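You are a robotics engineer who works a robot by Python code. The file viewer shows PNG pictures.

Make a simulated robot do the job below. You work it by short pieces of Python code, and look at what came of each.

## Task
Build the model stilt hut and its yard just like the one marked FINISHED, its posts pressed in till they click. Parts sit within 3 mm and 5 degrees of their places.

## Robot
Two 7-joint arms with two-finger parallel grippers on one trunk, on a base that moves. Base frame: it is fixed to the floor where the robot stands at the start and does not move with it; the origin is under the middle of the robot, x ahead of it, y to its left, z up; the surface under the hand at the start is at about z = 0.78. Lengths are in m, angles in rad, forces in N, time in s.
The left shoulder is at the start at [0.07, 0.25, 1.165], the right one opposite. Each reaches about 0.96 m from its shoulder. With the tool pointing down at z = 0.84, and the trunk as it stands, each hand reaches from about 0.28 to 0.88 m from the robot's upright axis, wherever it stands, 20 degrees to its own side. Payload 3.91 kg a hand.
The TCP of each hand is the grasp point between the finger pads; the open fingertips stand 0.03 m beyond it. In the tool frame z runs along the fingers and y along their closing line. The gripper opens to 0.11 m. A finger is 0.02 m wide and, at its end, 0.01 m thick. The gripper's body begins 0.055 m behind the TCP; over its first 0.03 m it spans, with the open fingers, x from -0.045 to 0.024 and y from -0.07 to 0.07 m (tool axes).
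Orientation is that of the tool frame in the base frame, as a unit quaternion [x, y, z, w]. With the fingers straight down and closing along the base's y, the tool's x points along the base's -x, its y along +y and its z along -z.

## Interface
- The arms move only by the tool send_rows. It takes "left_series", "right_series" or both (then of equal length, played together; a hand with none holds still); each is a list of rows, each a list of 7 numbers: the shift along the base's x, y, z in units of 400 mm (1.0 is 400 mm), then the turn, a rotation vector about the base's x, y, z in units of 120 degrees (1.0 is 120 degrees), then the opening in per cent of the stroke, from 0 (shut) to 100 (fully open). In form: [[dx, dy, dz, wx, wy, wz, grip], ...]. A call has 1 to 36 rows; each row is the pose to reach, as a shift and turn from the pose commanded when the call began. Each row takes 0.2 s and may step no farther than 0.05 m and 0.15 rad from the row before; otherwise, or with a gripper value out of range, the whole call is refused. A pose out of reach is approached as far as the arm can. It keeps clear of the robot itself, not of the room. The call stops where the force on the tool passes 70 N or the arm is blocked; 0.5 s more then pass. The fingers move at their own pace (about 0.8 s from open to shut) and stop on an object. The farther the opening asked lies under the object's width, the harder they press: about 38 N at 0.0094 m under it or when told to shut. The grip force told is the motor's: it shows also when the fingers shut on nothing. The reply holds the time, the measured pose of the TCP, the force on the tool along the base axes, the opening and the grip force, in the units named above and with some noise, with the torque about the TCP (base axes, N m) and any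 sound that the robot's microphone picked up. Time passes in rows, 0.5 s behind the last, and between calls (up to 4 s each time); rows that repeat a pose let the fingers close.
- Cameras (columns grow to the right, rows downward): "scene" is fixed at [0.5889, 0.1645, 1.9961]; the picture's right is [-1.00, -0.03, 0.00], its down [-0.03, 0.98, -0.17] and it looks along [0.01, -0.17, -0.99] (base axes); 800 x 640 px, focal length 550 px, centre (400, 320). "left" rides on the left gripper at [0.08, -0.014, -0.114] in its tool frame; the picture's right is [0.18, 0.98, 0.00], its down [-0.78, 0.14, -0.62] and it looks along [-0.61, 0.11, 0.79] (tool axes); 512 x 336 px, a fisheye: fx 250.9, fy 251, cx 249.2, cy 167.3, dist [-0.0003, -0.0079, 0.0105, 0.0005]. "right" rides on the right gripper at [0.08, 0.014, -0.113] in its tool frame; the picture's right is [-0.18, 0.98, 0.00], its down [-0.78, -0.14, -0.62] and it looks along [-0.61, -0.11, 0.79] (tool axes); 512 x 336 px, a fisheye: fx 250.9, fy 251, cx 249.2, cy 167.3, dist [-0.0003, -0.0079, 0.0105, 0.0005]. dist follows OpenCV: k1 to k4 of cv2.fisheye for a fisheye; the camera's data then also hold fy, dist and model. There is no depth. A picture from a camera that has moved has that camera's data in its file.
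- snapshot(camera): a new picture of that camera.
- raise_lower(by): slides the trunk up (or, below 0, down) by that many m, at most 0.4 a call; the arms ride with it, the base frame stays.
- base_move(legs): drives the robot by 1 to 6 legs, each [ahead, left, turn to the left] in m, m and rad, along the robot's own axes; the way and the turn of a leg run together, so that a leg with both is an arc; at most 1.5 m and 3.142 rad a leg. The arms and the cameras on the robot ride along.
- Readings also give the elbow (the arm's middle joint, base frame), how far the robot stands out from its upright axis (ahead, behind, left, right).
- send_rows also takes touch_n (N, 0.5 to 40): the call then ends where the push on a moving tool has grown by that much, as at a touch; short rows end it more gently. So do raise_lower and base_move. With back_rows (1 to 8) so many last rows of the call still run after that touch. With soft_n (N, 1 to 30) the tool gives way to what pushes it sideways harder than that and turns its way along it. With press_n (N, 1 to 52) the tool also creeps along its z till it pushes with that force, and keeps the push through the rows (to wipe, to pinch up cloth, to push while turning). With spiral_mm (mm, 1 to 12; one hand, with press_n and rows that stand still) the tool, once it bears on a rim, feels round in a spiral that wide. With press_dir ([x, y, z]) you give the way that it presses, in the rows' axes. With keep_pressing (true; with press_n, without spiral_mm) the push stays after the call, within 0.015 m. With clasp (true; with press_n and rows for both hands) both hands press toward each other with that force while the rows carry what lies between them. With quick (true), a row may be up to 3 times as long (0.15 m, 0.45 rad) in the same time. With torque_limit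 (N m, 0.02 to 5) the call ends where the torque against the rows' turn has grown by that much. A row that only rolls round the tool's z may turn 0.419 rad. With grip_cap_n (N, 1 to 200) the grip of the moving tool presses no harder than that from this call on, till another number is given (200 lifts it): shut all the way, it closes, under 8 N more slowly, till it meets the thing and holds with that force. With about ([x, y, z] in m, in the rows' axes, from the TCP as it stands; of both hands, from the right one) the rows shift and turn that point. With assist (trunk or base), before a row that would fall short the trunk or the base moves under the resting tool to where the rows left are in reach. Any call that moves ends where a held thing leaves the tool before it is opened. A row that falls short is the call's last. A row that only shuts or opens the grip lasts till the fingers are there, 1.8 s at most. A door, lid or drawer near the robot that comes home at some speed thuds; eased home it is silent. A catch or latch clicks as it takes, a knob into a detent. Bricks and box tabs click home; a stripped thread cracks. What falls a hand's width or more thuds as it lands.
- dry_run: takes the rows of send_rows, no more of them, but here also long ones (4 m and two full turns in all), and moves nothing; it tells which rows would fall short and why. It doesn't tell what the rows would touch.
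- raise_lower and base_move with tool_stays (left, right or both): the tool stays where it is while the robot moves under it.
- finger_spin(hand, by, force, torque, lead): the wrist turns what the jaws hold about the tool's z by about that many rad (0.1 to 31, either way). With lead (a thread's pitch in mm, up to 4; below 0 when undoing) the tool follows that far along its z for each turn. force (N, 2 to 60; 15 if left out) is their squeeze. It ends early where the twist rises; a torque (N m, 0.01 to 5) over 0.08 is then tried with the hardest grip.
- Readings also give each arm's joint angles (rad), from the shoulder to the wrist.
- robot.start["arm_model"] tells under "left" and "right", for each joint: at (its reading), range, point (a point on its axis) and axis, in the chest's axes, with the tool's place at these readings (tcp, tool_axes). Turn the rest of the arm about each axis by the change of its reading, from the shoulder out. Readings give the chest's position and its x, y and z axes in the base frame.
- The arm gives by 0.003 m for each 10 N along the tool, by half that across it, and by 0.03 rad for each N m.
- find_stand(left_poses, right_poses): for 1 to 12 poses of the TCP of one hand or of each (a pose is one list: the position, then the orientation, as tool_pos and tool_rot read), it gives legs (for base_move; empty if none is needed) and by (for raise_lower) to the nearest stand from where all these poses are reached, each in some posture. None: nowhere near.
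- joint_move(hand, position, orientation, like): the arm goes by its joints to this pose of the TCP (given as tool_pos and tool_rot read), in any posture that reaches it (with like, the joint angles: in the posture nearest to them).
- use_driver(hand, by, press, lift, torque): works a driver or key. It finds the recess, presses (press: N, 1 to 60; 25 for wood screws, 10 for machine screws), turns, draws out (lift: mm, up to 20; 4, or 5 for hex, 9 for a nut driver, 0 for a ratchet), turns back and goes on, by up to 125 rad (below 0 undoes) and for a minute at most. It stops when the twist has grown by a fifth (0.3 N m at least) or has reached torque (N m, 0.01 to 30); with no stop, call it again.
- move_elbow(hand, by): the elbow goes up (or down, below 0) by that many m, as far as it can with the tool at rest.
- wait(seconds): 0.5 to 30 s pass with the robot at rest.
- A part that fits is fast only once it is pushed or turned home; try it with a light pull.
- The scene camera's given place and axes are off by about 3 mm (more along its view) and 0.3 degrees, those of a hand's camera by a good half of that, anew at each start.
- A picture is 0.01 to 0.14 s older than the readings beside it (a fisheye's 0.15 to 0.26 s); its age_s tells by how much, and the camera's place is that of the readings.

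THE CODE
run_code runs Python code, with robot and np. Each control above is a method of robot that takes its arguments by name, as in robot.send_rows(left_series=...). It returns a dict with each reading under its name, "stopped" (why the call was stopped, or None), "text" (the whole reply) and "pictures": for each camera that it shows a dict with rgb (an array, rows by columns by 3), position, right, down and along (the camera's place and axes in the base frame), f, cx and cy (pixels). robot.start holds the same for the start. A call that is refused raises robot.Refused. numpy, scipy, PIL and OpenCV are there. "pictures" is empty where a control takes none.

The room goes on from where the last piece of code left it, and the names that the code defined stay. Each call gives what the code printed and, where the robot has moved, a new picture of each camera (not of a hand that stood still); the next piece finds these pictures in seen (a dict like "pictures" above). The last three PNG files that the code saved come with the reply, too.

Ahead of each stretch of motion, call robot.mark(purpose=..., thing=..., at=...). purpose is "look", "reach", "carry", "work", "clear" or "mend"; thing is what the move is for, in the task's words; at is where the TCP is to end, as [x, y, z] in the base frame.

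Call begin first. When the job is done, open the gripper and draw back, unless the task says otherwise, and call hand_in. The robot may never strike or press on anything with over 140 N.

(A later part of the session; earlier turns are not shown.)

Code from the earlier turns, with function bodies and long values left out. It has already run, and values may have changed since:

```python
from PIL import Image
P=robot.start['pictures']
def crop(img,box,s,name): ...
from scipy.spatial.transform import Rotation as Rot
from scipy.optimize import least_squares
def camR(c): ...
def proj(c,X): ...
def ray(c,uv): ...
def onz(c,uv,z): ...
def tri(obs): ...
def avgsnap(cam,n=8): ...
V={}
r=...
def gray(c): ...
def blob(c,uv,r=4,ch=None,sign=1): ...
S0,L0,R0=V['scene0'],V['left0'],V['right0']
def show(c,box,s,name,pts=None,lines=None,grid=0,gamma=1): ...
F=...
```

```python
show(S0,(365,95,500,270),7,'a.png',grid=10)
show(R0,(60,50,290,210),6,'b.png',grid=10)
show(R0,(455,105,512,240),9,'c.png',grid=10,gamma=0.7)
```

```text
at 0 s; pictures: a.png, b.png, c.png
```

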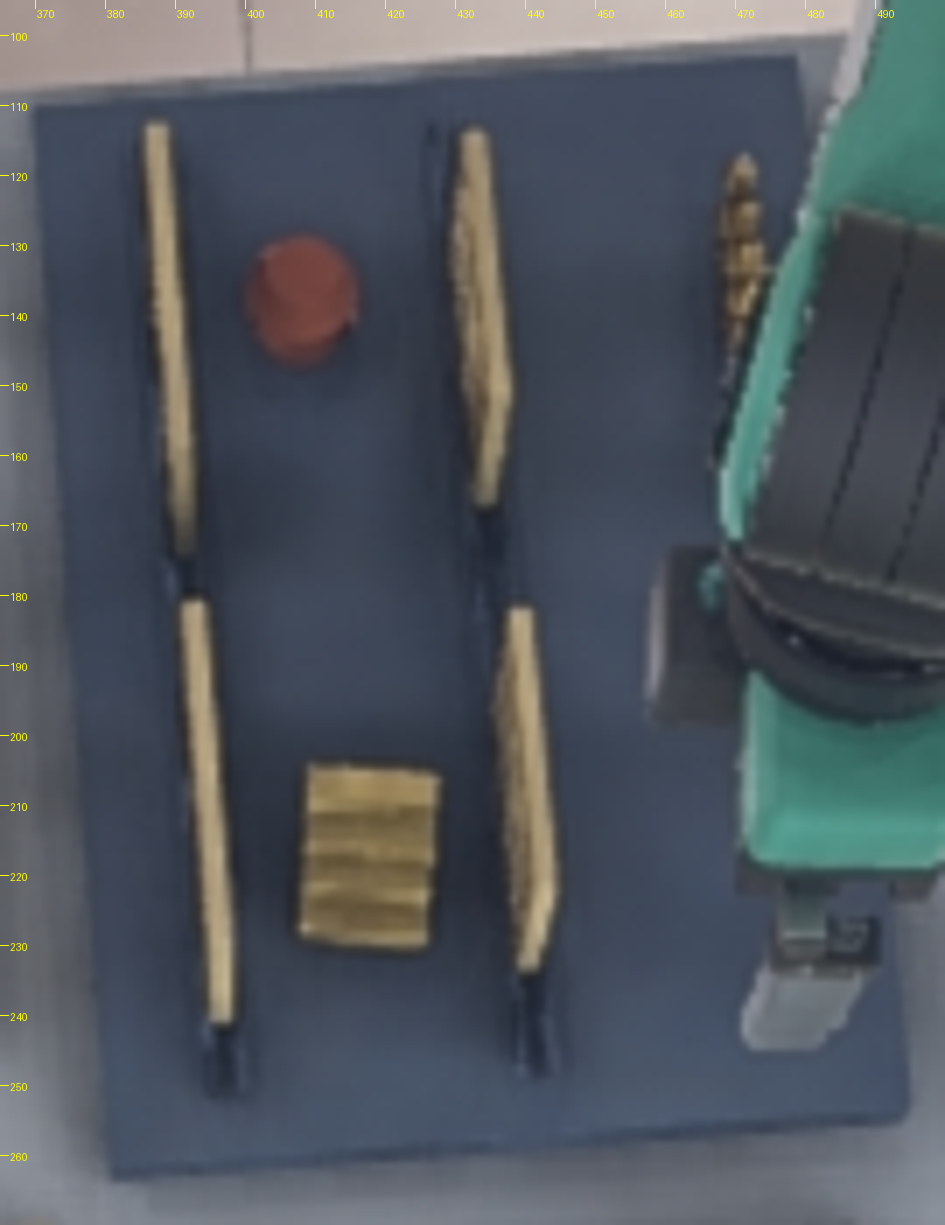

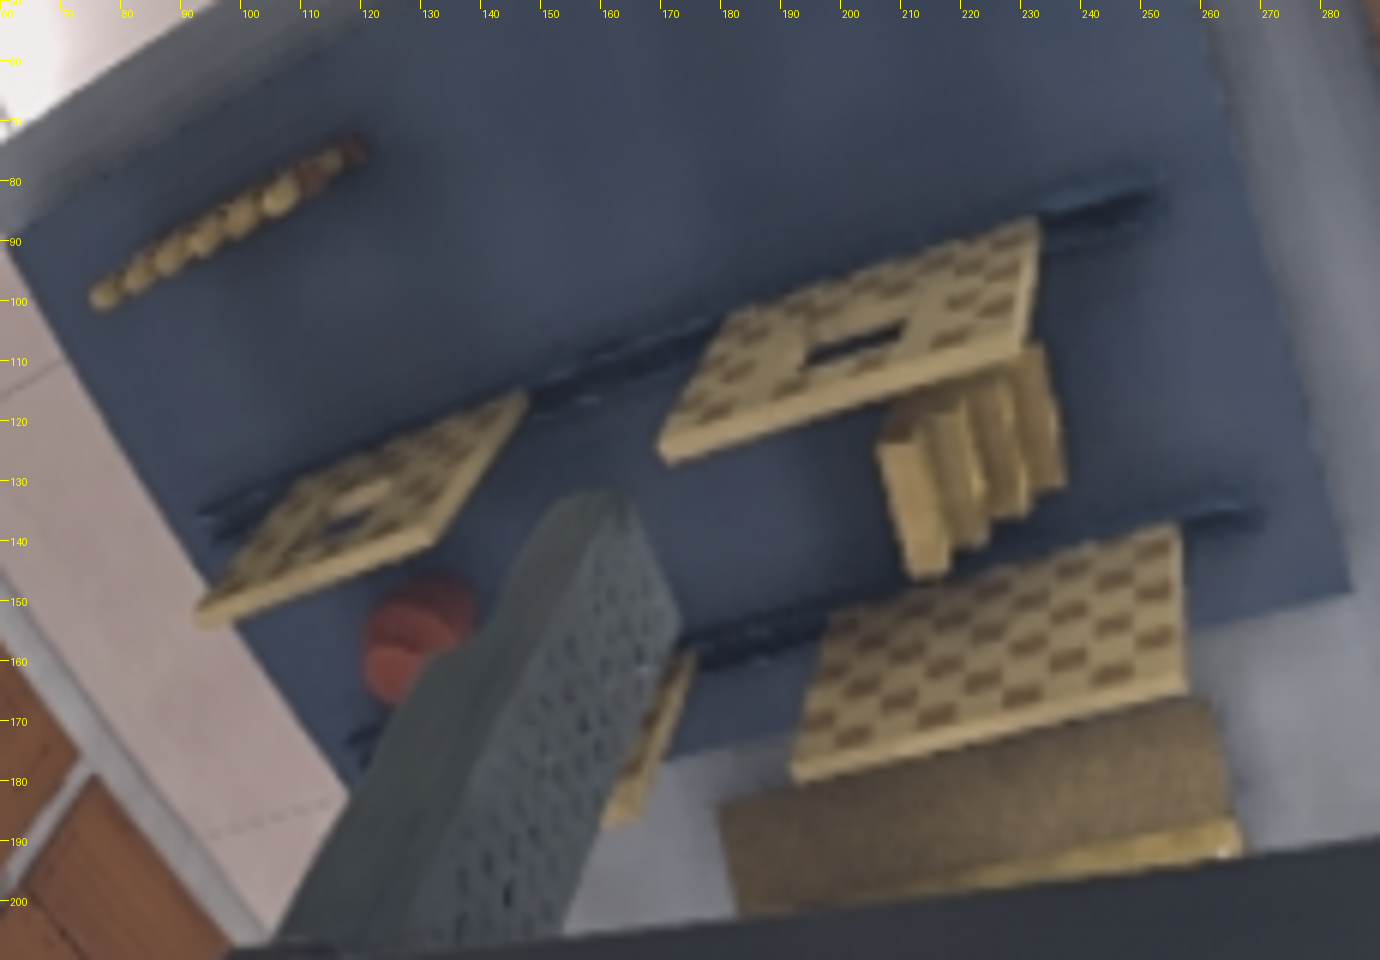

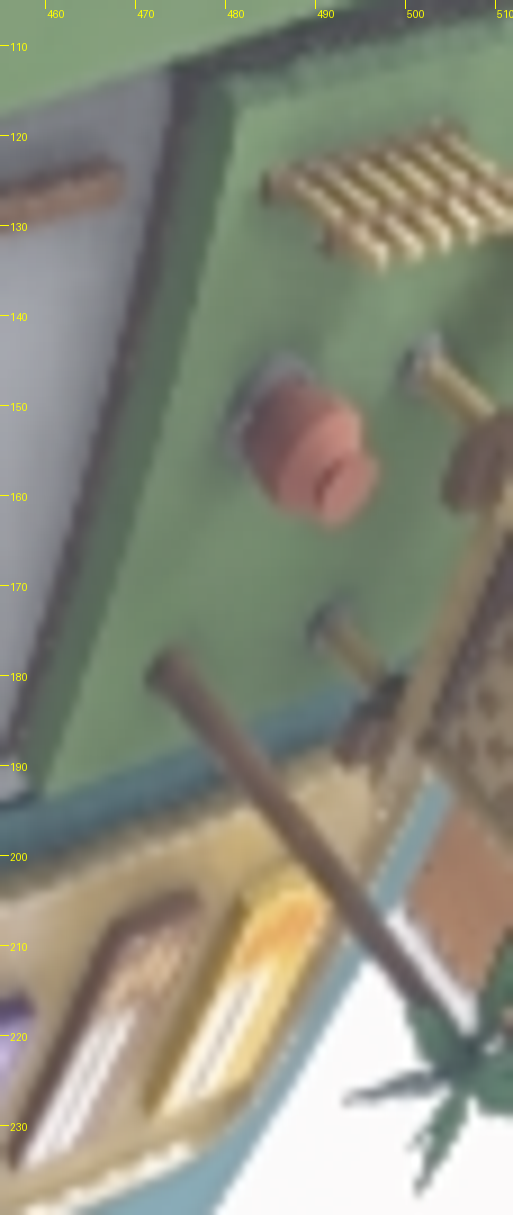

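```python
def T(name,*o):
    X,res=tri([(o[i],o[i+1]) for i in range(0,len(o),2)]); print(name,X,res); return X
T('post1 foot',S0,(308.3,249.8),L0,(37.6,143))
T('post1 collar',S0,(305.8,244.6),L0,(29,152.5))
T('post2 foot',S0,(307,224.2),L0,(21.5,143))
T('post2 collar',S0,(304.2,218.3),L0,(13,152))
for z in (0.94,0.95,0.96): print(z,onz(S0,[(296.3,227.5),(294.5,198.5),(293.2,170.5),(291.8,142.8)],z))
print('feet',onz(S0,[(308.3,249.8),(307,224.2),(305.8,199.3),(304.6,174.6),(302.5,136.3)],0.802))
for z in (0.98,1.0,1.02): print('palm top',z,onz(S0,[(287.6,95.5)],z))
T('win1 top +y',S0,(442.8,222.5),R0,(229.5,109))
T('win1 top -y',S0,(439.2,182),R0,(170.5,124.5))
T('win2 top +y',S0,(436.2,152),R0,(131,139.2))
T('win2 top -y',S0,(432.7,113.5),R0,(93.5,152))
T('plain top +y',S0,(396.2,232),R0,(257.5,164.5))
T('plain top -y',S0,(392.6,180.7),R0,(192.5,178.7))
T('stairs top',S0,(418,207.3),R0,(212.2,135))
T('jar top',S0,(407.8,134.2),R0,(126.3,162))
T('fence end',S0,(471,119.2),R0,(77,99.5))
T('truss1 apex',S0,(230+832/4,250+562/4),R0,(380+350/5,402/5))
T('truss2 apex',S0,(269,251),L0,(41.5,188))
T('truss2 hole',S0,(275.6,237.5),L0,(42,166))
T('beam2 hole',S0,(264,190),L0,(19,170.5))
T('ridge end',S0,(230+529/4,250+513/4),L0,(460/3,267/3),R0,(380+127/5,702/5))
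T('fin palm foot',S0,(220+388/6,460+278/6),L0,(260+175/5,60+637/5),R0,(473.5,179.2))
T('fin palm top',S0,(220+265/6,460+372/6),R0,(507,222.5))
T('fin jar top',S0,(220+660/6,460+288/6),L0,(260+258/5,60+480/5),R0,(493.3,159.3))
T('fin floor FR',S0,(220+820/6,460+478/6),L0,(260+498/5,60+388/5))
T('fin floor FL',S0,(220+850/6,460+1005/6),L0,(260+883/5,60+438/5))
T('fin plate BR',S0,(220+263/6,460+165/6),L0,(260+55/5,60+712/5))
print('plate',onz(S0,[(499.2,404.2),(526,549.2),(406.2,569.2),(490.75,417.5),(496.5,450.75),(455.5,433),(502,495.5)],0.805))
```

```text
post1 foot [ 0.8074 -0.1933  0.805 ] [array([-0.62,  0.33]), array([-0.4 , -0.54])]
post1 collar [ 0.8083 -0.1942  0.8385] [array([-1.01,  0.59]), array([-0.72, -0.89])]
post2 foot [ 0.8141 -0.2529  0.8057] [array([-0.76,  0.37]), array([-0.45, -0.63])]
post2 collar [ 0.8155 -0.2543  0.8387] [array([-1.04,  0.54]), array([-0.67, -0.87])]
0.94 [[ 0.8083 -0.199   0.94  ]
 [ 0.8158 -0.2602  0.94  ]
 [ 0.8223 -0.3203  0.94  ]
 [ 0.8291 -0.381   0.94  ]]
0.95 [[ 0.8062 -0.1956  0.95  ]
 [ 0.8137 -0.2562  0.95  ]
 [ 0.8201 -0.3158  0.95  ]
 [ 0.8268 -0.3758  0.95  ]]
0.96 [[ 0.8042 -0.1922  0.96  ]
 [ 0.8115 -0.2521  0.96  ]
 [ 0.8179 -0.3112  0.96  ]
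 [ 0.8246 -0.3706  0.96  ]]
feet [[ 0.8067 -0.195   0.802 ]
 [ 0.8132 -0.2551  0.802 ]
 [ 0.8195 -0.3145  0.802 ]
 [ 0.8259 -0.3745  0.802 ]
 [ 0.8366 -0.4693  0.802 ]]
palm top 0.98 [[ 0.8351 -0.4623  0.98  ]]
palm top 1.0 [[ 0.8302 -0.45    1.    ]]
palm top 1.02 [[ 0.8254 -0.4376  1.02  ]]
win1 top +y [ 0.5102 -0.2414  0.8759] [array([0.05, 0.22]), array([-0.28,  0.2 ])]
win1 top -y [ 0.5194 -0.3339  0.869 ] [array([-0.08,  1.05]), array([-1.4 ,  0.54])]
win2 top +y [ 0.5275 -0.4041  0.8715] [array([-0.09,  0.22]), array([-0.28,  0.05])]
win2 top -y [ 0.5376 -0.4981  0.8643] [array([-0.48,  0.78]), array([-1.01, -0.01])]
plain top +y [ 0.6091 -0.219   0.8738] [array([-0.1 , -0.24]), array([ 0.3 , -0.22])]
plain top -y [ 0.6205 -0.3314  0.8733] [array([-0.06,  1.22]), array([-1.42,  0.57])]
stairs top [ 0.563  -0.2847  0.844 ] [array([0.12, 0.94]), array([-1.13,  0.63])]
jar top [ 0.5911 -0.4652  0.8318] [array([-0.15,  0.36]), array([-0.42,  0.06])]
fence end [ 0.447  -0.5099  0.8266] [array([-0.23,  0.29]), array([-0.38, -0.04])]
truss1 apex [0.5093 0.1145 0.8593] [array([1.55, 0.82]), array([-0.99,  1.79])]
truss2 apex [ 0.8817 -0.1694  0.8625] [array([-1.18,  0.92]), array([-1.01, -0.97])]
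truss2 hole [ 0.887  -0.2234  0.7913] [array([-0.97,  0.65]), array([-0.7 , -0.77])]
beam2 hole [ 0.9237 -0.3372  0.7889] [array([-1.51,  0.92]), array([-0.95, -1.07])]
ridge end [0.6734 0.0911 0.7843] [array([0.28, 1.4 ]), array([-0.29, -1.82]), array([-0.85,  1.79])]
fin palm foot [0.8199 0.3628 0.807 ] [array([0.83, 2.07]), array([-1.36, -1.08]), array([-0.33,  1.13])]
fin palm top [0.8206 0.3626 0.9707] [array([2.1 , 1.77]), array([-1.32,  1.37])]
fin jar top [0.7203 0.3558 0.8453] [array([1.49, 1.6 ]), array([-0.68, -0.43]), array([-0.77,  1.26])]
fin floor FR [0.6646 0.4091 0.8637] [array([0.7 , 0.95]), array([-1.37,  0.51])]
fin floor FL [0.6468 0.5662 0.8668] [array([1.28, 0.87]), array([-1.25,  0.92])]
fin plate BR [0.8662 0.3254 0.8113] [array([0.17, 1.74]), array([-1.76, -0.11])]
plate [[0.3774 0.1355 0.805 ]
 [0.3224 0.4277 0.805 ]
 [0.5666 0.4739 0.805 ]
 [0.3954 0.1641 0.805 ]
 [0.3831 0.2329 0.805 ]
 [0.4701 0.1988 0.805 ]
 [0.3715 0.3234 0.805 ]]
at 0 s; pictures: none, as the robot has not moved
```

```python
AM=robot.start['arm_model']
def fk(hand,q):
    m=AM[hand]; R=np.eye(3); t=np.zeros(3); pts=[];axs=[]
    for i in range(7):
        p=np.array(m['point'][i]); a=np.array(m['axis'][i]); a=a/np.linalg.norm(a)
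        pts.append(R@p+t); axs.append(R@a)
        Ri=Rot.from_rotvec(a*(q[i]-m['at'][i])).as_matrix()
        t=t+R@(p-Ri@p); R=R@Ri
    return R@np.array(m['tcp'])+t, R@np.array(m['tool_axes']).T, np.array(pts), np.array(axs)
R_DOWN=np.diag([-1.,1,-1])
def Rz(a): return Rot.from_euler('z',a,degrees=True).as_matrix()
def down(yaw): return Rz(yaw)@R_DOWN
def ik(hand,p,R,q0,w=0.02):
    rg=np.array(AM[hand]['range'])
    def f(q):
        pp,RR,_,_=fk(hand,q); return np.r_[(pp-p)*10,Rot.from_matrix(RR@R.T).as_rotvec()*2,(q-q0)*w]
    s=least_squares(f,np.clip(q0,rg[:,0]+.03,rg[:,1]-.03),bounds=(rg[:,0]+.02,rg[:,1]-.02))
    r=f(s.x); return s.x,np.linalg.norm(r[:3])/10,np.linalg.norm(r[3:6])/2
def tochest(p,R,stand):
    x,y,h,dz=stand; Rc=Rz(h); return Rc.T@(np.array(p)-np.array([x,y,1.1657+dz])),Rc.T@R
print('table',onz(S0,[(484,100),(505,260),(524,420),(543,585),(242,117),(247,400),(252,630)],0.78))
for h in('left','right'):
    p,R,pts,axs=fk(h,robot.start[h+'_joint angles']); print(h,p+robot.start['chest position'],robot.start[h+'_tool_pos'],pts[3]+robot.start['chest position'])
q0=np.array(robot.start['right_joint angles'])
tg={'post1':([.807,-.195,.935],0),'site BL':([.538,.42,1.1],10),'post4':([.826,-.375,.935],0),'beam2':([.93,-.40,.812],6),'site':([.497,.349,1.0],10),
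'palm':([.837,-.469,.97],0),'floor':([.5,0,.815],10),'fence':([.443,-.48,.84],6),'fenceP':([.39,.2,.85],10),'roof':([.497,.349,1.15],10),'truss2':([.88,-.17,.86],6)}
for stand in [(0.0,0,30,0),(0.02,-0.03,40,0),(0.02,-0.03,50,0.05),(0.08,-0.0,30,0.05)]:
    print(stand)
    for k,(p,y) in tg.items():
        pc,Rc=tochest(p,down(y),stand); q,e,er=ik('right',pc,Rc,q0); print('  ',k,q.round(2),round(e,4),round(er,3),'elbow z',round(fk('right',q)[2][3][2]+1.1657+stand[3],2))
```

```text
table [[ 0.41   -0.5886  0.78  ]
 [ 0.3599 -0.1914  0.78  ]
 [ 0.3191  0.1672  0.78  ]
 [ 0.2821  0.5024  0.78  ]
 [ 0.989  -0.5262  0.78  ]
 [ 0.9244  0.143   0.78  ]
 [ 0.8778  0.6072  0.78  ]]
left [0.5949 0.2362 1.0489] [0.5981, 0.2365, 1.0423] [0.3778 0.4938 1.0827]
right [ 0.4539 -0.2036  1.0716] [0.4564, -0.2045, 1.0669] [ 0.3553 -0.5234  1.102 ]
(0.0, 0, 30, 0)
   post1 [ 1.14  1.15 -1.06  1.35 -1.76  1.65 -2.47] 0.0 0.0 elbow z 1.1
   site BL [ 1.6  -0.11 -1.21  0.89 -1.77  1.87 -1.82] 0.0 0.0 elbow z 1.19
   post4 [ 1.11  1.32 -1.06  1.12 -1.7   1.58 -2.85] 0.0 0.0 elbow z 1.12
   beam2 [ 1.26  1.07 -1.57  0.66 -1.57  1.18 -2.98] 0.0284 0.209 elbow z 1.1
   site [ 1.37  0.11 -1.23  1.38 -1.83  1.84 -1.59] 0.0 0.0 elbow z 1.1
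   palm [ 1.59  1.39 -1.63  0.97 -1.58  1.52 -2.98] 0.0081 0.069 elbow z 1.17
   floor [ 0.85  0.98 -1.21  2.15 -2.03  1.57 -1.69] 0.0 0.0 elbow z 1.01
   fence [ 1.25  2.25 -1.88  2.1  -1.69  1.   -2.86] 0.0 0.0 elbow z 1.23
   fenceP [ 1.    0.38 -1.31  1.99 -2.05  1.8  -1.31] 0.0 0.0 elbow z 0.97
   roof [ 1.61  0.06 -1.15  1.27 -1.66  1.99 -1.59] 0.0 0.0 elbow z 1.19
   truss2 [ 1.18  0.91 -1.14  0.92 -1.83  1.52 -2.76] 0.0 0.0 elbow z 1.08
(0.02, -0.03, 40, 0)
   post1 [ 1.06  1.45 -1.11  1.55 -1.63  1.53 -2.36] 0.0 0.0 elbow z 1.14
   site BL [ 1.56  0.08 -1.18  1.06 -1.77  1.91 -1.67] 0.0 0.0 elbow z 1.17
   post4 [ 1.12  1.66 -1.28  1.34 -1.5   1.42 -2.76] 0.0 0.0 elbow z 1.18
   beam2 [ 0.95  1.33 -1.24  0.82 -1.57  1.23 -2.98] 0.0152 0.129 elbow z 1.11
   site [ 1.34  0.26 -1.19  1.5  -1.82  1.87 -1.46] 0.0 0.0 elbow z 1.09
   palm [ 1.4   1.69 -1.45  1.14 -1.54  1.53 -2.98] 0.0012 0.011 elbow z 1.17
   floor [ 0.78  1.14 -1.21  2.27 -2.04  1.5  -1.52] 0.0 0.0 elbow z 1.04
   fence [ 1.32  2.54 -2.    2.18 -1.74  0.99 -2.9 ] 0.0 0.0 elbow z 1.24
   fenceP [ 0.95  0.48 -1.26  2.06 -2.06  1.81 -1.18] 0.0 0.0 elbow z 0.96
   roof [ 1.61  0.22 -1.16  1.39 -1.6   1.99 -1.45] 0.0 0.0 elbow z 1.19
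   truss2 [ 1.01  1.21 -1.08  1.19 -1.73  1.47 -2.61] 0.0 0.0 elbow z 1.09
(0.02, -0.03, 50, 0.05)
   post1 [ 1.09  1.72 -1.41  1.61 -1.51  1.26 -2.38] 0.0 0.0 elbow z 1.24
   site BL [ 1.43  0.35 -1.14  1.32 -1.8   1.9  -1.54] 0.0 0.0 elbow z 1.17
   post4 [ 1.26  1.88 -1.65  1.36 -1.39  1.23 -2.83] 0.0 0.0 elbow z 1.25
   beam2 [-0.2   1.4  -0.16  0.84 -1.57  1.12 -2.98] 0.0182 0.161 elbow z 1.14
   site [ 1.21  0.5  -1.15  1.67 -1.87  1.84 -1.38] 0.0 0.0 elbow z 1.1
   palm [ 1.62  1.94 -1.75  1.18 -1.57  1.43 -2.98] 0.0053 0.053 elbow z 1.21
   floor [ 0.68  1.35 -1.34  2.3  -2.15  1.24 -1.42] 0.0 0.0 elbow z 1.14
   fence [ 0.47  2.17 -2.2   2.06 -2.07 -0.07 -2.21] 0.0 0.001 elbow z 1.4
   fenceP [ 0.8   0.68 -1.23  2.14 -2.15  1.72 -1.13] 0.0 0.0 elbow z 1.0
   roof [ 1.47  0.47 -1.11  1.62 -1.64  1.99 -1.33] 0.0 0.0 elbow z 1.19
   truss2 [ 0.87  1.47 -1.24  1.25 -1.51  1.2  -2.62] 0.0 0.0 elbow z 1.18
(0.08, -0.0, 30, 0.05)
   post1 [ 0.99  1.3  -1.1   1.65 -1.73  1.5  -2.3 ] 0.0 0.0 elbow z 1.16
   site BL [ 1.49 -0.1  -1.23  1.15 -1.79  1.85 -1.59] 0.0 0.0 elbow z 1.19
   post4 [ 1.    1.53 -1.22  1.45 -1.57  1.36 -2.7 ] 0.0 0.0 elbow z 1.2
   beam2 [ 1.04  1.19 -1.4   0.87 -1.57  1.17 -2.98] 0.0102 0.091 elbow z 1.14
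   site [ 1.27  0.06 -1.28  1.53 -1.89  1.82 -1.41] 0.0 0.0 elbow z 1.1
   palm [ 1.06  1.58 -1.23  1.27 -1.51  1.42 -2.94] 0.0 0.0 elbow z 1.22
   floor [ 0.72  0.93 -1.3   2.25 -2.22  1.54 -1.52] 0.0 0.0 elbow z 1.03
   fence [ 1.08  2.27 -2.07  2.18 -1.85  0.68 -2.76] 0.0 0.0 elbow z 1.32
   fenceP [ 0.87  0.29 -1.41  2.03 -2.2   1.79 -1.18] 0.0 0.0 elbow z 0.97
   roof [ 1.5   0.02 -1.16  1.48 -1.68  1.97 -1.37] 0.0 0.0 elbow z 1.2
   truss2 [ 0.98  1.07 -1.12  1.29 -1.81  1.42 -2.55] 0.0 0.0 elbow z 1.11
at 0 s; pictures: none, as the robot has not moved
```

```python
show(S0,(500,440,800,640),4,'a.png',grid=20,gamma=0.8)
show(L0,(380,0,512,336),4,'b.png',grid=20,gamma=0.7)
show(S0,(480,0,800,480),2.5,'c.png',grid=20,gamma=0.8)
for z in (0,0.45,0.75,0.9): print(z,onz(S0,[(667,592),(740,637),(765,82),(790,180)],z)[:,:2].tolist())
for z in (0,0.45,0.75,0.9): print(z,onz(L0,[(469,85),(486,15),(510,105),(438,152),(482,155),(452,185),(500,175),(470,240)],z)[:,:2].round(2).tolist())
```

```text
0 [[-0.33469027417465846, 0.7283215082320706], [-0.5717842156715477, 0.8619080114418041], [-0.8213292643944384, -1.184376148381701], [-0.8838426585740796, -0.7725008037837915]]
0.45 [[-0.12647644551948278, 0.601213808866091], [-0.31012002196772703, 0.7046846232604445], [-0.5034077329193133, -0.8802860392830758], [-0.5518281320682253, -0.5612637106007314]]
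0.75 [[0.012332773583967782, 0.5164753426221047], [-0.13567722616517996, 0.5998690311395382], [-0.29146004526922986, -0.6775592998839925], [-0.3304851143976557, -0.4204389818120246]]
0.9 [[0.08173738313569301, 0.4741061095001115], [-0.048455828263906486, 0.5474612350790851], [-0.18548620144418826, -0.5761959301844508], [-0.21981360556237095, -0.3500266174176713]]
0 [[0.53, 1.6], [0.09, 1.51], [0.49, 2.18], [1.04, 1.64], [0.95, 2.19], [1.29, 2.05], [1.07, 2.72], [2.04, 3.29]]
0.45 [[0.53, 1.07], [0.25, 1.01], [0.5, 1.42], [0.84, 1.09], [0.78, 1.42], [0.99, 1.34], [0.86, 1.75], [1.45, 2.1]]
0.75 [[0.52, 0.71], [0.37, 0.68], [0.51, 0.91], [0.7, 0.72], [0.67, 0.91], [0.79, 0.87], [0.72, 1.1], [1.06, 1.3]]
0.9 [[0.52, 0.53], [0.42, 0.51], [0.51, 0.66], [0.64, 0.54], [0.62, 0.66], [0.69, 0.63], [0.64, 0.78], [0.86, 0.9]]
at 0 s; pictures: a.png, b.png, c.png
```

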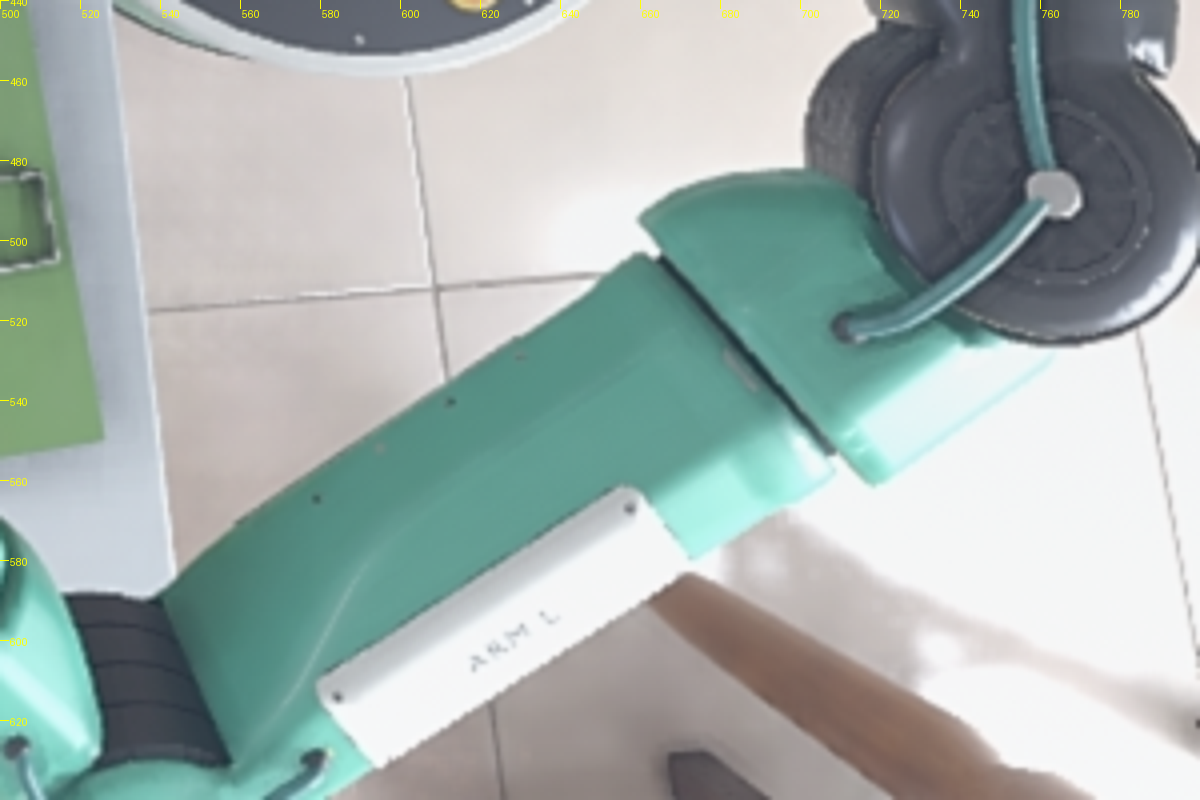

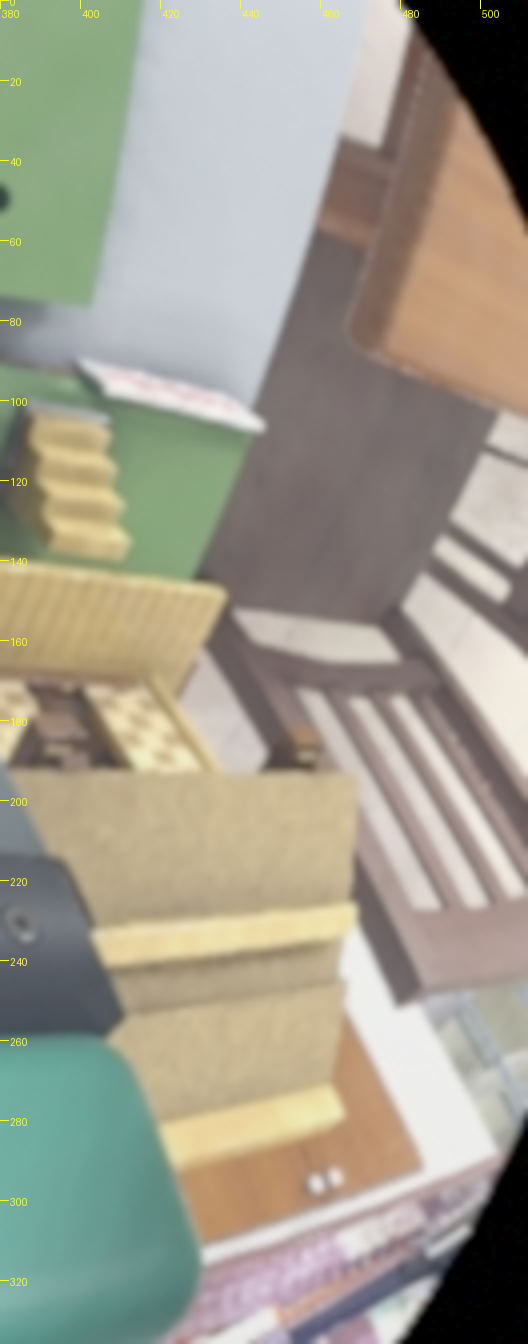

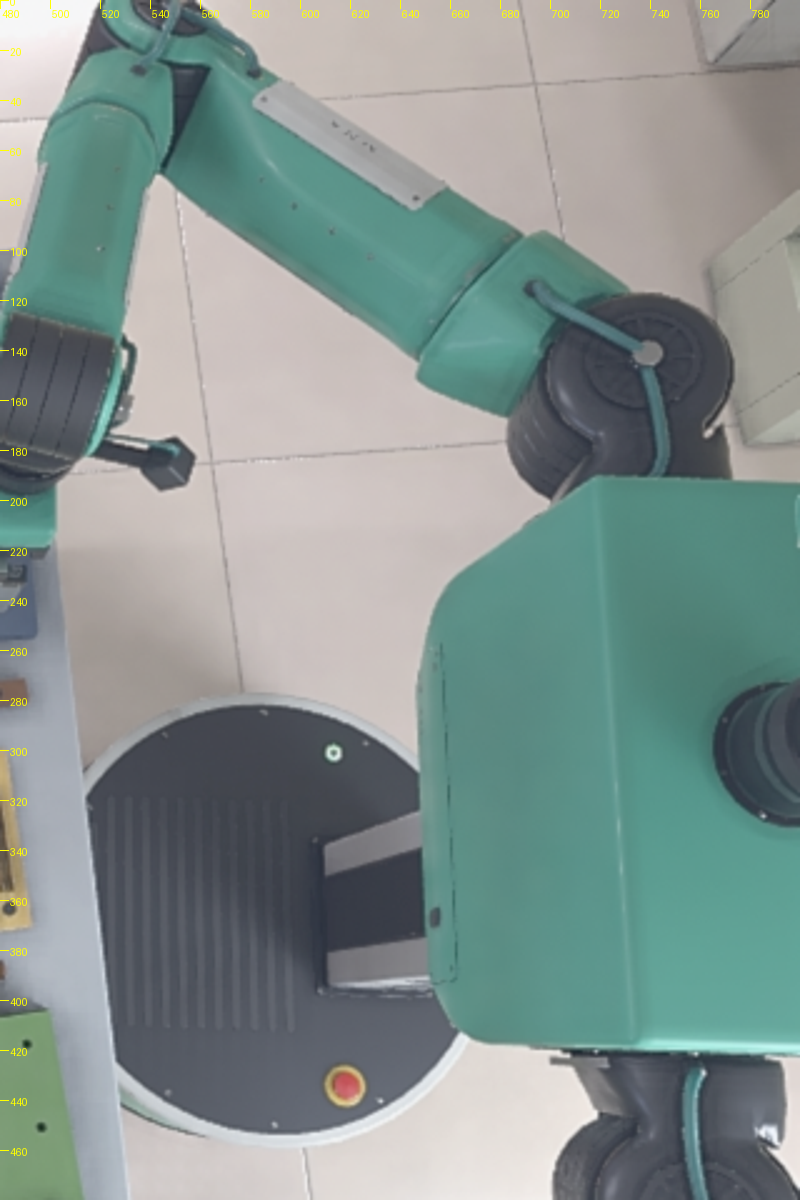

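```python
def sim(hand,stand,wps,q0,p0,R0,verbose=True):
    q=np.array(q0); p=np.array(p0); R=R0; out=[]
    for name,pt,Rt in wps:
        pt=np.array(pt); 
        if np.isscalar(Rt): pass
        rv=Rot.from_matrix(Rt@R.T).as_rotvec(); n=int(max(np.linalg.norm(pt-p)/0.06,np.linalg.norm(rv)/0.3,1))+1; emax=0
        for s in np.linspace(0,1,n+1)[1:]:
            pc,Rc=tochest(p+(pt-p)*s,Rot.from_rotvec(rv*s).as_matrix()@R,stand); q,e,er=ik(hand,pc,Rc,q); emax=max(emax,e)
        p,R=pt,Rt; el=Rz(stand[2])@fk(hand,q)[2][3]+[stand[0],stand[1],1.1657+stand[3]]
        if verbose: print('  %-8s'%name,q.round(2),'err %.4f'%emax,'elbow',el.round(2))
    return q
def tilt(yaw,ax,a): return Rot.from_rotvec(np.array(ax)*np.radians(a)).as_matrix()@down(yaw)
YM=[-np.sin(np.radians(10.5)),np.cos(np.radians(10.5)),0]
wps=[('post1',[.807,-.195,.935],down(-30)),('BL',[.538,.42,.96],down(-30)),('post4',[.826,-.375,.935],down(-30)),('FR',[.457,.277,.96],down(-30)),
('beam2',[.93,-.40,.812],down(-84)),('beamP',[.55,.36,1.0],down(-80)),('floor',[.52,0,.815],down(10)),('mid',[.5,.2,1.0],down(-80)),('floorP',[.445,.34,1.0],down(-170)),
('door',[.63,-.44,.87],down(-84)),('doorP',[.445,.34,1.0],down(-80)),('win2',[.533,-.45,.87],down(-84)),('winP',[.5,.29,1.0],down(10)),
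('fence',[.443,-.48,.84],down(-84)),('fenceP',[.39,.2,.85],down(-80)),('truss2',[.88,-.17,.86],down(-84)),('trussP',[.487,.41,1.07],down(10)),
('panel',[.82,.05,.82],down(-84)),('rearP',[.56,.36,1.03],tilt(-80,YM,35)),('panel',[.68,-.05,.82],down(-70)),('frontP',[.435,.34,1.03],tilt(-80,YM,-35)),('palm',[.837,-.469,.97],down(-84)),('palmP',[.568,.217,1.0],down(-80))]
for stand in [(0.02,-0.04,33,0),(0.02,-0.04,42,0)]:
    print(stand); h=stand[2]
    p0=Rz(h)@(robot.start['right_tool_pos']-np.array([0.0045,-0.0025,0]))+[stand[0],stand[1],0]
    sim('right',stand,wps,q0,p0,down(h))
```

```text
(0.02, -0.04, 33, 0)
  post1    [ 1.05  1.2  -0.98  1.47 -1.76  1.66 -1.83] err 0.0000 elbow [ 0.53 -0.44  1.1 ]
  BL       [ 1.37 -0.13 -1.19  0.88 -1.99  1.74 -1.11] err 0.0000 elbow [0.5  0.06 1.09]
  post4    [ 0.96  1.43 -0.97  1.3  -1.65  1.55 -2.2 ] err 0.0000 elbow [ 0.48 -0.51  1.13]
  FR       [ 1.23  0.2  -1.2   1.66 -1.89  1.88 -0.7 ] err 0.0000 elbow [ 0.56 -0.06  1.04]
  beam2    [ 1.09  0.99 -1.01  0.43 -1.82  1.4  -1.7 ] err 0.0000 elbow [ 0.57 -0.37  1.07]
  beamP    [ 1.37  0.04 -1.16  1.16 -1.93  1.85 -0.15] err 0.0000 elbow [0.54 0.   1.1 ]
  floor    [ 1.    0.96 -1.38  2.13 -1.99  1.5  -1.59] err 0.0000 elbow [ 0.56 -0.37  1.04]
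  mid      [ 1.27  0.41 -1.14  1.82 -1.77  1.93  0.14] err 0.0000 elbow [ 0.59 -0.14  1.06]
  floorP   [ 1.25  0.01 -1.09  1.45 -1.98  1.98  1.68] err 0.0000 elbow [0.52 0.01 1.05]
  door     [ 0.76  1.93 -1.33  1.88 -1.46  1.   -1.15] err 0.0000 elbow [ 0.35 -0.58  1.26]
  doorP    [ 1.35  0.05 -1.23  1.46 -1.83  1.87  0.16] err 0.0000 elbow [ 0.54 -0.    1.09]
  win2     [ 0.88  2.12 -1.55  2.12 -1.55  0.9  -1.11] err 0.0000 elbow [ 0.28 -0.59  1.29]
  winP     [ 1.41  0.23 -1.3   1.54 -1.73  1.8  -1.47] err 0.0000 elbow [ 0.58 -0.06  1.11]
  fence    [ 0.8   2.24 -1.77  2.22 -1.67  0.65 -1.12] err 0.0109 elbow [ 0.24 -0.58  1.33]
  fenceP   [ 0.98  0.32 -1.29  1.94 -2.07  1.82  0.31] err 0.0210 elbow [ 0.54 -0.13  0.96]
  truss2   [ 1.09  0.98 -1.06  1.08 -1.84  1.54 -1.06] err 0.0000 elbow [ 0.57 -0.37  1.07]
  trussP   [ 1.54 -0.11 -1.23  1.04 -1.78  1.85 -1.63] err 0.0000 elbow [0.51 0.05 1.16]
  panel    [ 1.12  0.64 -1.13  1.08 -1.96  1.54 -0.74] err 0.0000 elbow [ 0.59 -0.24  1.03]
  rearP    [ 1.49 -0.08 -1.22  0.58 -1.34  1.99 -0.39] err 0.0000 elbow [0.52 0.04 1.14]
  panel    [ 1.07  1.06 -1.33  1.76 -1.84  1.42 -0.64] err 0.0000 elbow [ 0.56 -0.39  1.07]
  frontP   [ 1.46  0.   -1.41  1.67 -2.26  1.98  0.31] err 0.0000 elbow [0.53 0.02 1.13]
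  palm     [ 1.2   1.49 -1.17  1.11 -1.61  1.59 -1.49] err 0.0000 elbow [ 0.47 -0.52  1.16]
  palmP    [ 1.39  0.44 -1.27  1.62 -1.72  1.8  -0.03] err 0.0000 elbow [ 0.6  -0.14  1.11]
(0.02, -0.04, 42, 0)
  post1    [ 0.95  1.49 -1.01  1.57 -1.62  1.51 -1.82] err 0.0000 elbow [ 0.54 -0.45  1.15]
  BL       [ 1.34  0.13 -1.2   1.12 -1.93  1.77 -0.97] err 0.0000 elbow [0.55 0.06 1.08]
  post4    [ 0.92  1.71 -1.16  1.37 -1.44  1.37 -2.22] err 0.0000 elbow [ 0.48 -0.5   1.2 ]
  FR       [ 1.24  0.42 -1.21  1.8  -1.82  1.85 -0.59] err 0.0000 elbow [ 0.6  -0.05  1.05]
  beam2    [ 0.92  1.28 -1.14  0.62 -1.52  1.32 -1.65] err 0.0000 elbow [ 0.57 -0.39  1.09]
  beamP    [ 1.38  0.29 -1.21  1.35 -1.82  1.83 -0.02] err 0.0000 elbow [0.59 0.   1.1 ]
  floor    [ 0.99  1.19 -1.43  2.24 -1.98  1.39 -1.52] err 0.0000 elbow [ 0.58 -0.36  1.08]
  mid      [ 1.32  0.65 -1.2   1.95 -1.68  1.84  0.24] err 0.0000 elbow [ 0.63 -0.13  1.09]
  floorP   [ 1.32  0.26 -1.19  1.61 -1.81  1.89  1.83] err 0.0000 elbow [0.58 0.01 1.08]
  door     [ 1.    2.13 -1.64  1.89 -1.44  0.96 -1.23] err 0.0000 elbow [ 0.35 -0.55  1.27]
  doorP    [ 1.41  0.28 -1.3   1.61 -1.72  1.8   0.28] err 0.0000 elbow [0.58 0.01 1.11]
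  win2     [ 1.03  2.33 -1.77  2.11 -1.54  0.88 -1.21] err 0.0064 elbow [ 0.27 -0.56  1.3 ]
  winP     [ 1.43  0.46 -1.33  1.69 -1.67  1.77 -1.37] err 0.0000 elbow [ 0.61 -0.06  1.12]
  fence    [ 0.76  2.38 -1.96  2.19 -1.57  0.47 -1.26] err 0.0231 elbow [ 0.28 -0.53  1.36]
  fenceP   [ 0.89  0.48 -1.18  2.06 -2.1   1.86  0.37] err 0.0334 elbow [ 0.56 -0.11  0.94]
  truss2   [ 0.87  1.23 -0.91  1.22 -1.77  1.49 -1.02] err 0.0000 elbow [ 0.57 -0.38  1.08]
  trussP   [ 1.47  0.11 -1.14  1.24 -1.81  1.93 -1.51] err 0.0000 elbow [0.55 0.07 1.13]
  panel    [ 0.96  0.88 -0.97  1.25 -1.96  1.56 -0.68] err 0.0000 elbow [ 0.6  -0.25  1.02]
  rearP    [ 1.4   0.21 -1.1   0.91 -1.36  1.99 -0.19] err 0.0000 elbow [0.57 0.03 1.11]
  panel    [ 0.89  1.29 -1.19  1.87 -1.83  1.36 -0.61] err 0.0000 elbow [ 0.57 -0.39  1.09]
  frontP   [ 1.51  0.19 -1.46  1.8  -2.16  1.99  0.44] err 0.0000 elbow [0.57 0.04 1.14]
  palm     [ 1.31  1.74 -1.41  1.16 -1.5   1.51 -1.52] err 0.0000 elbow [ 0.47 -0.51  1.18]
  palmP    [ 1.46  0.68 -1.37  1.77 -1.63  1.72  0.06] err 0.0000 elbow [ 0.63 -0.14  1.14]
at 0 s; pictures: none, as the robot has not moved
```

```python
import pickle
# nominal mounts (tool frame), from the start pictures and readings
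def quatR(q): return Rot.from_quat(q).as_matrix()
for h in('left','right'):
    c=P[h]; Rt=quatR(robot.start[h+'_tool_rot']); print(h,Rt.T@(c['position']-robot.start[h+'_tool_pos']),'\n',camR(c)@Rt)
ST={h:{'p':np.array(robot.start[h+'_tool_pos']),'R':quatR(robot.start[h+'_tool_rot']),'yaw':0.,'g':100.} for h in('left','right')}
LOG=[]
def split(R,yaw_near):
    z=R[:,2]; a=np.cross([0,0,-1.],z); s=np.linalg.norm(a); t=a/s*np.arctan2(s,-z[2]) if s>1e-9 else np.zeros(3)
    M=Rot.from_rotvec(-t).as_matrix()@R@R_DOWN.T; y=np.degrees(np.arctan2(M[1,0],M[0,0])); y+=360*round((yaw_near-y)/360)
    return y,t
def mkR(yaw,t=(0,0,0)): return Rot.from_rotvec(np.array(t,float)).as_matrix()@down(yaw)
def upd(r,yaws=None):
    for h in('left','right'):
        if h+'_tool_pos' in r:
            s=ST[h]; s['p']=np.array(r[h+'_tool_pos']); s['R']=quatR(r[h+'_tool_rot'])
            s['yaw'],s['t']=split(s['R'],(yaws or {}).get(h,s['yaw']))
    LOG.append({k:v for k,v in r.items() if k!='pictures'})
def brief(r,h='right'):
    s=ST[h]; print('t',r.get('t'),'stop:',r['stopped'],'| p',s['p'],'yaw %.2f'%s['yaw'],'tilt',np.degrees(s['t']).round(2),'F',r.get(h+'_contact_force'),'Tq',r.get(h+'_torque'),'w',r.get(h+'_width'),'gf',r.get(h+'_grip_force'))
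    known=('t:','left_','right_','trunk','robot x','stands','chest')
    for ln in r['text'].split('\n'):
        if not ln.startswith(known): print('   >',ln)
def W(p=None,yaw=None,t=None,g=None,r=0.04,v=1.0): return dict(p=p,yaw=yaw,t=t,g=g,r=r,v=v)
def plan(h,wps,n=None,acc=0.4):
    s=ST[h]; y0,t0=split(s['R'],s['yaw'])
    K=[np.r_[s['p'],y0,t0,s['g']]]
    for w in wps:
        k=K[-1].copy()
        if w['p'] is not None: k[:3]=w['p']
        if w['yaw'] is not None: k[3]=w['yaw']
        if w['t'] is not None: k[4:7]=w['t']
        if w['g'] is not None: k[7]=w['g']
        K.append(k)
    K=np.array(K); pts=[K[0]]; vs=[wps[0]['v']]
    def seg(a,b,v):
        for u in np.linspace(0,1,41)[1:]: pts.append(a+(b-a)*u); vs.append(v)
    cur=K[0]
    for i in range(1,len(K)):
        w=wps[i-1]
        if i<len(K)-1 and w['r']>0:
            la=np.linalg.norm(K[i,:3]-K[i-1,:3]); lb=np.linalg.norm(K[i+1,:3]-K[i,:3])
            a=K[i]+(K[i-1]-K[i])*min(w['r']/max(la,1e-9),.5); b=K[i]+(K[i+1]-K[i])*min(w['r']/max(lb,1e-9),.5)
            seg(cur,a,w['v'])
            for u in np.linspace(0,1,21)[1:]: pts.append((1-u)**2*a+2*u*(1-u)*K[i]+u*u*b); vs.append(w['v']*(1-u)+wps[i]['v']*u)
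            cur=b
        else: seg(cur,K[i],w['v']); cur=K[i]
    pts=np.array(pts); vs=np.array(vs)[1:]
    Rs=Rot.from_rotvec(pts[:,4:7])*Rot.from_euler('z',pts[:,3:4],degrees=True)
    da=(Rs[1:]*Rs[:-1].inv()).magnitude(); dp=np.linalg.norm(np.diff(pts[:,:3],axis=0),axis=1)
    ds=np.maximum(np.maximum(dp/0.046,da/0.14),1e-6)
    v=np.r_[0,np.minimum(vs[:-1],vs[1:]),0]
    for i in range(1,len(v)): v[i]=min(v[i],np.sqrt(v[i-1]**2+2*acc*ds[i-1]))
    for i in range(len(v)-2,-1,-1): v[i]=min(v[i],np.sqrt(v[i+1]**2+2*acc*ds[i]))
    tt=np.r_[0,np.cumsum(ds/np.maximum((v[1:]+v[:-1])/2,1e-4))]
    N=max(int(np.ceil(tt[-1])),1,n or 0); rows=[]; prev=np.zeros(3)
    for u in np.linspace(0,tt[-1],N+1)[1:]:
        k=np.array([np.interp(u,tt,pts[:,j]) for j in range(8)])
        rv=Rot.from_matrix(mkR(k[3],k[4:7])@s['R'].T).as_rotvec(); m=np.linalg.norm(rv)
        if m>1e-6:
            alt=rv-rv/m*2*np.pi
            if np.linalg.norm(alt-prev)<np.linalg.norm(rv-prev): rv=alt
        prev=rv
        rows.append([float(x) for x in np.r_[(k[:3]-s['p'])/0.4,rv/np.radians(120),np.clip(k[7],0,100)]])
    return rows,K[-1]
def go(wps,h='right',tail=(),dry=False,n=None,acc=0.4,**kw):
    rows,k=plan(h,wps,n,acc)
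    for g in tail: rows.append(rows[-1][:6]+[float(g)])
    if dry:
        r=robot.dry_run(**{h+'_series':rows}); print(len(rows),'rows:',r['text']); return r
    r=robot.send_rows(**{h+'_series':rows},**kw); ST[h]['g']=rows[-1][6]
    upd(r,{h:k[3]} if not r['stopped'] else {h:(k[3]+ST[h]['yaw'])/2}); brief(r,h); return r
def grab(name,cam='right',n=4):
    c,_=avgsnap(cam,n); c['cam']=cam
    if cam!='scene': c['tp']=ST[cam]['p'].copy(); c['tR']=ST[cam]['R'].copy(); c['w']=LOG[-1].get(cam+'_width') if LOG else .11
    V[name]=c; return c
upd(robot.start)
for nm,cam in(('scene0','scene'),('left0','left'),('right0','right')):
    V[nm]['cam']=cam
    if cam!='scene': V[nm]['tp']=ST[cam]['p'].copy(); V[nm]['tR']=ST[cam]['R'].copy(); V[nm]['w']=.11
for z in(.825,.835): print(onz(R0,[(77,99.5),(106.3,82.5)],z),onz(S0,[(471,119.2)],z))
go([W([0.443,-0.475,0.915],-84,(0,0,0),45)],dry=True)
```

```text
left [ 0.0782 -0.0144 -0.115 ] 
 [[ 0.1803  0.9837  0.0034]
 [-0.7732  0.1438 -0.6176]
 [-0.608   0.1087  0.7865]]
right [ 0.079   0.0137 -0.1131] 
 [[-0.1797  0.9837 -0.0026]
 [-0.7746 -0.1432 -0.616 ]
 [-0.6064 -0.1086  0.7877]]
[[ 0.4476 -0.5106  0.825 ]
 [ 0.4383 -0.4359  0.825 ]] [[ 0.4463 -0.5115  0.825 ]]
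[[ 0.4457 -0.5016  0.835 ]
 [ 0.4366 -0.429   0.835 ]] [[ 0.4475 -0.5058  0.835 ]]
13 rows: every row is in reach
at 0 s; pictures: scene
```

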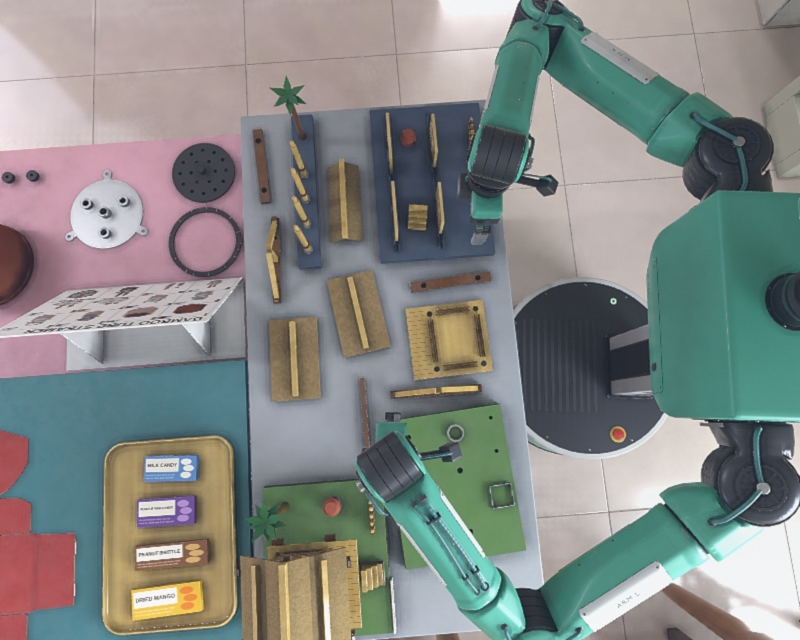

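```python
robot.mark(purpose='reach',thing='fence',at=[0.4425,-0.472,0.905])
r=go([W([0.4425,-0.472,0.905],-83,(0,0,0),40)])
c=grab('r1'); grab('s1','scene')
print(r['text'])
Rt=ST['right']['R']; print(Rt.T@(c['position']-ST['right']['p']),'\n',camR(c)@Rt, r['pictures']['right']['position'],c['position'])
show(c,(0,0,512,220),3,'a.png',grid=20,gamma=0.8)
```

```text
t 4.5 stop: None | p [ 0.4425 -0.4715  0.9053] yaw -83.19 tilt [0.08 0.09 0.  ] F [-0.3, -0.4, 0.6] Tq [-0.02, 0.05, -0.03] w 0.044 gf 0.2
   > right joints allow a turn about the tool's z of: [4.014, -1.745]
t: 4.5
left_tool_pos: [0.5977, 0.2351, 1.0442]
left_tool_rot: [0.0, 1.0, 0.002, -0.001]
left_contact_force: [0.6, 0.8, 0.3]
left_torque: [0.02, 0.04, -0.02]
left_width: 0.1101
left_grip_force: 0.1
left_joint angles: [1.271, 0.693, -0.956, 1.731, 1.389, -2.012, 0.927]
left_elbow: [0.3782, 0.4918, 1.0772]
right_tool_pos: [0.4425, -0.4715, 0.9053]
right_tool_rot: [0.664, 0.748, 0.0, -0.001]
right_contact_force: [-0.3, -0.4, 0.6]
right_torque: [-0.02, 0.05, -0.03]
right_width: 0.044
right_grip_force: 0.2
right_joint angles: [1.073, 1.494, -1.237, 2.047, -1.677, 1.442, -1.138]
right_elbow: [0.1172, -0.649, 1.1469]
right joints allow a turn about the tool's z of: [4.014, -1.745]
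trunk travel left (down, up): [-0.6, 0.34]
robot x, y, heading: [0.0045, -0.0025, 0.005]
stands out: [0.655, 0.29, 0.579, 0.721]
chest position: [0.0039, -0.0007, 1.163]
chest axes: [[1.0, 0.0, -0.0032], [0.0, 1.0, 0.0008], [0.0032, -0.0008, 1.0]]
Traceback (most recent call last):
  File "code12", line 6, in <module>
    Rt=ST['right']['R']; print(Rt.T@(c['position']-ST['right']['p']),'\n',camR(c)@Rt, r['pictures']['right']['position'],c['position'])
                                                                                      ~~~~~~~~~~~~~^^^^^^^^^
KeyError: 'right'
at 4 s; pictures: scene, right
```

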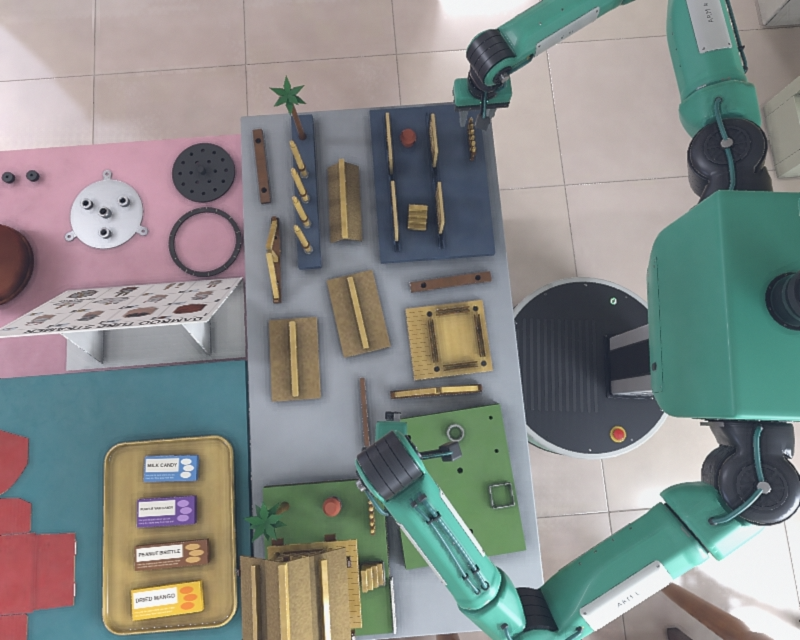

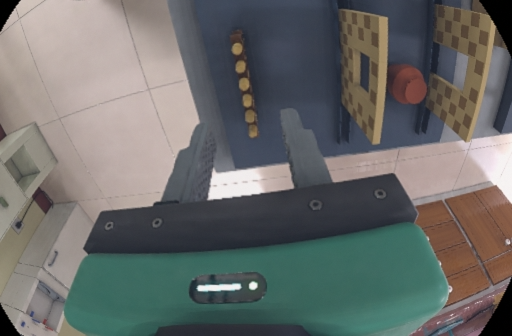

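```python
c2,_=avgsnap('left',1)
print(c2['position'],L0['position'],camR(c2)-camR(L0))
Rt=ST['right']['R']; print(Rt.T@(c['position']-ST['right']['p']),'\n',camR(c)@Rt, c['position'],seen['right']['position'],c['spread'])
print(repr(c['position'][0]),repr(seen['right']['position'][0]),seen['right']['right'].tolist(), r['right_tool_rot'])
show(c,(170,0,512,200),4,'a.png',grid=20,gamma=0.8)
show(c,(190,20,320,200),7,'b.png',grid=10,gamma=0.7)
```

```text
[0.5179 0.2198 1.1577] [0.5201 0.2219 1.1574] [[ 0.0025  0.0004  0.0023]
 [ 0.0027 -0.003  -0.0026]
 [-0.0027 -0.0002 -0.0021]]
[ 0.0796  0.0143 -0.1136] 
 [[-0.1759  0.9844  0.    ]
 [-0.7772 -0.1389 -0.6138]
 [-0.6042 -0.1079  0.7895]] [ 0.4474 -0.3909  1.019 ] [ 0.4474 -0.3909  1.019 ] [0. 0. 0.]
np.float64(0.4474) np.float64(0.4474) [0.9983, -0.0579, -0.0016] [0.664, 0.748, 0.0, -0.001]
at 4 s; pictures: a.png, b.png
```

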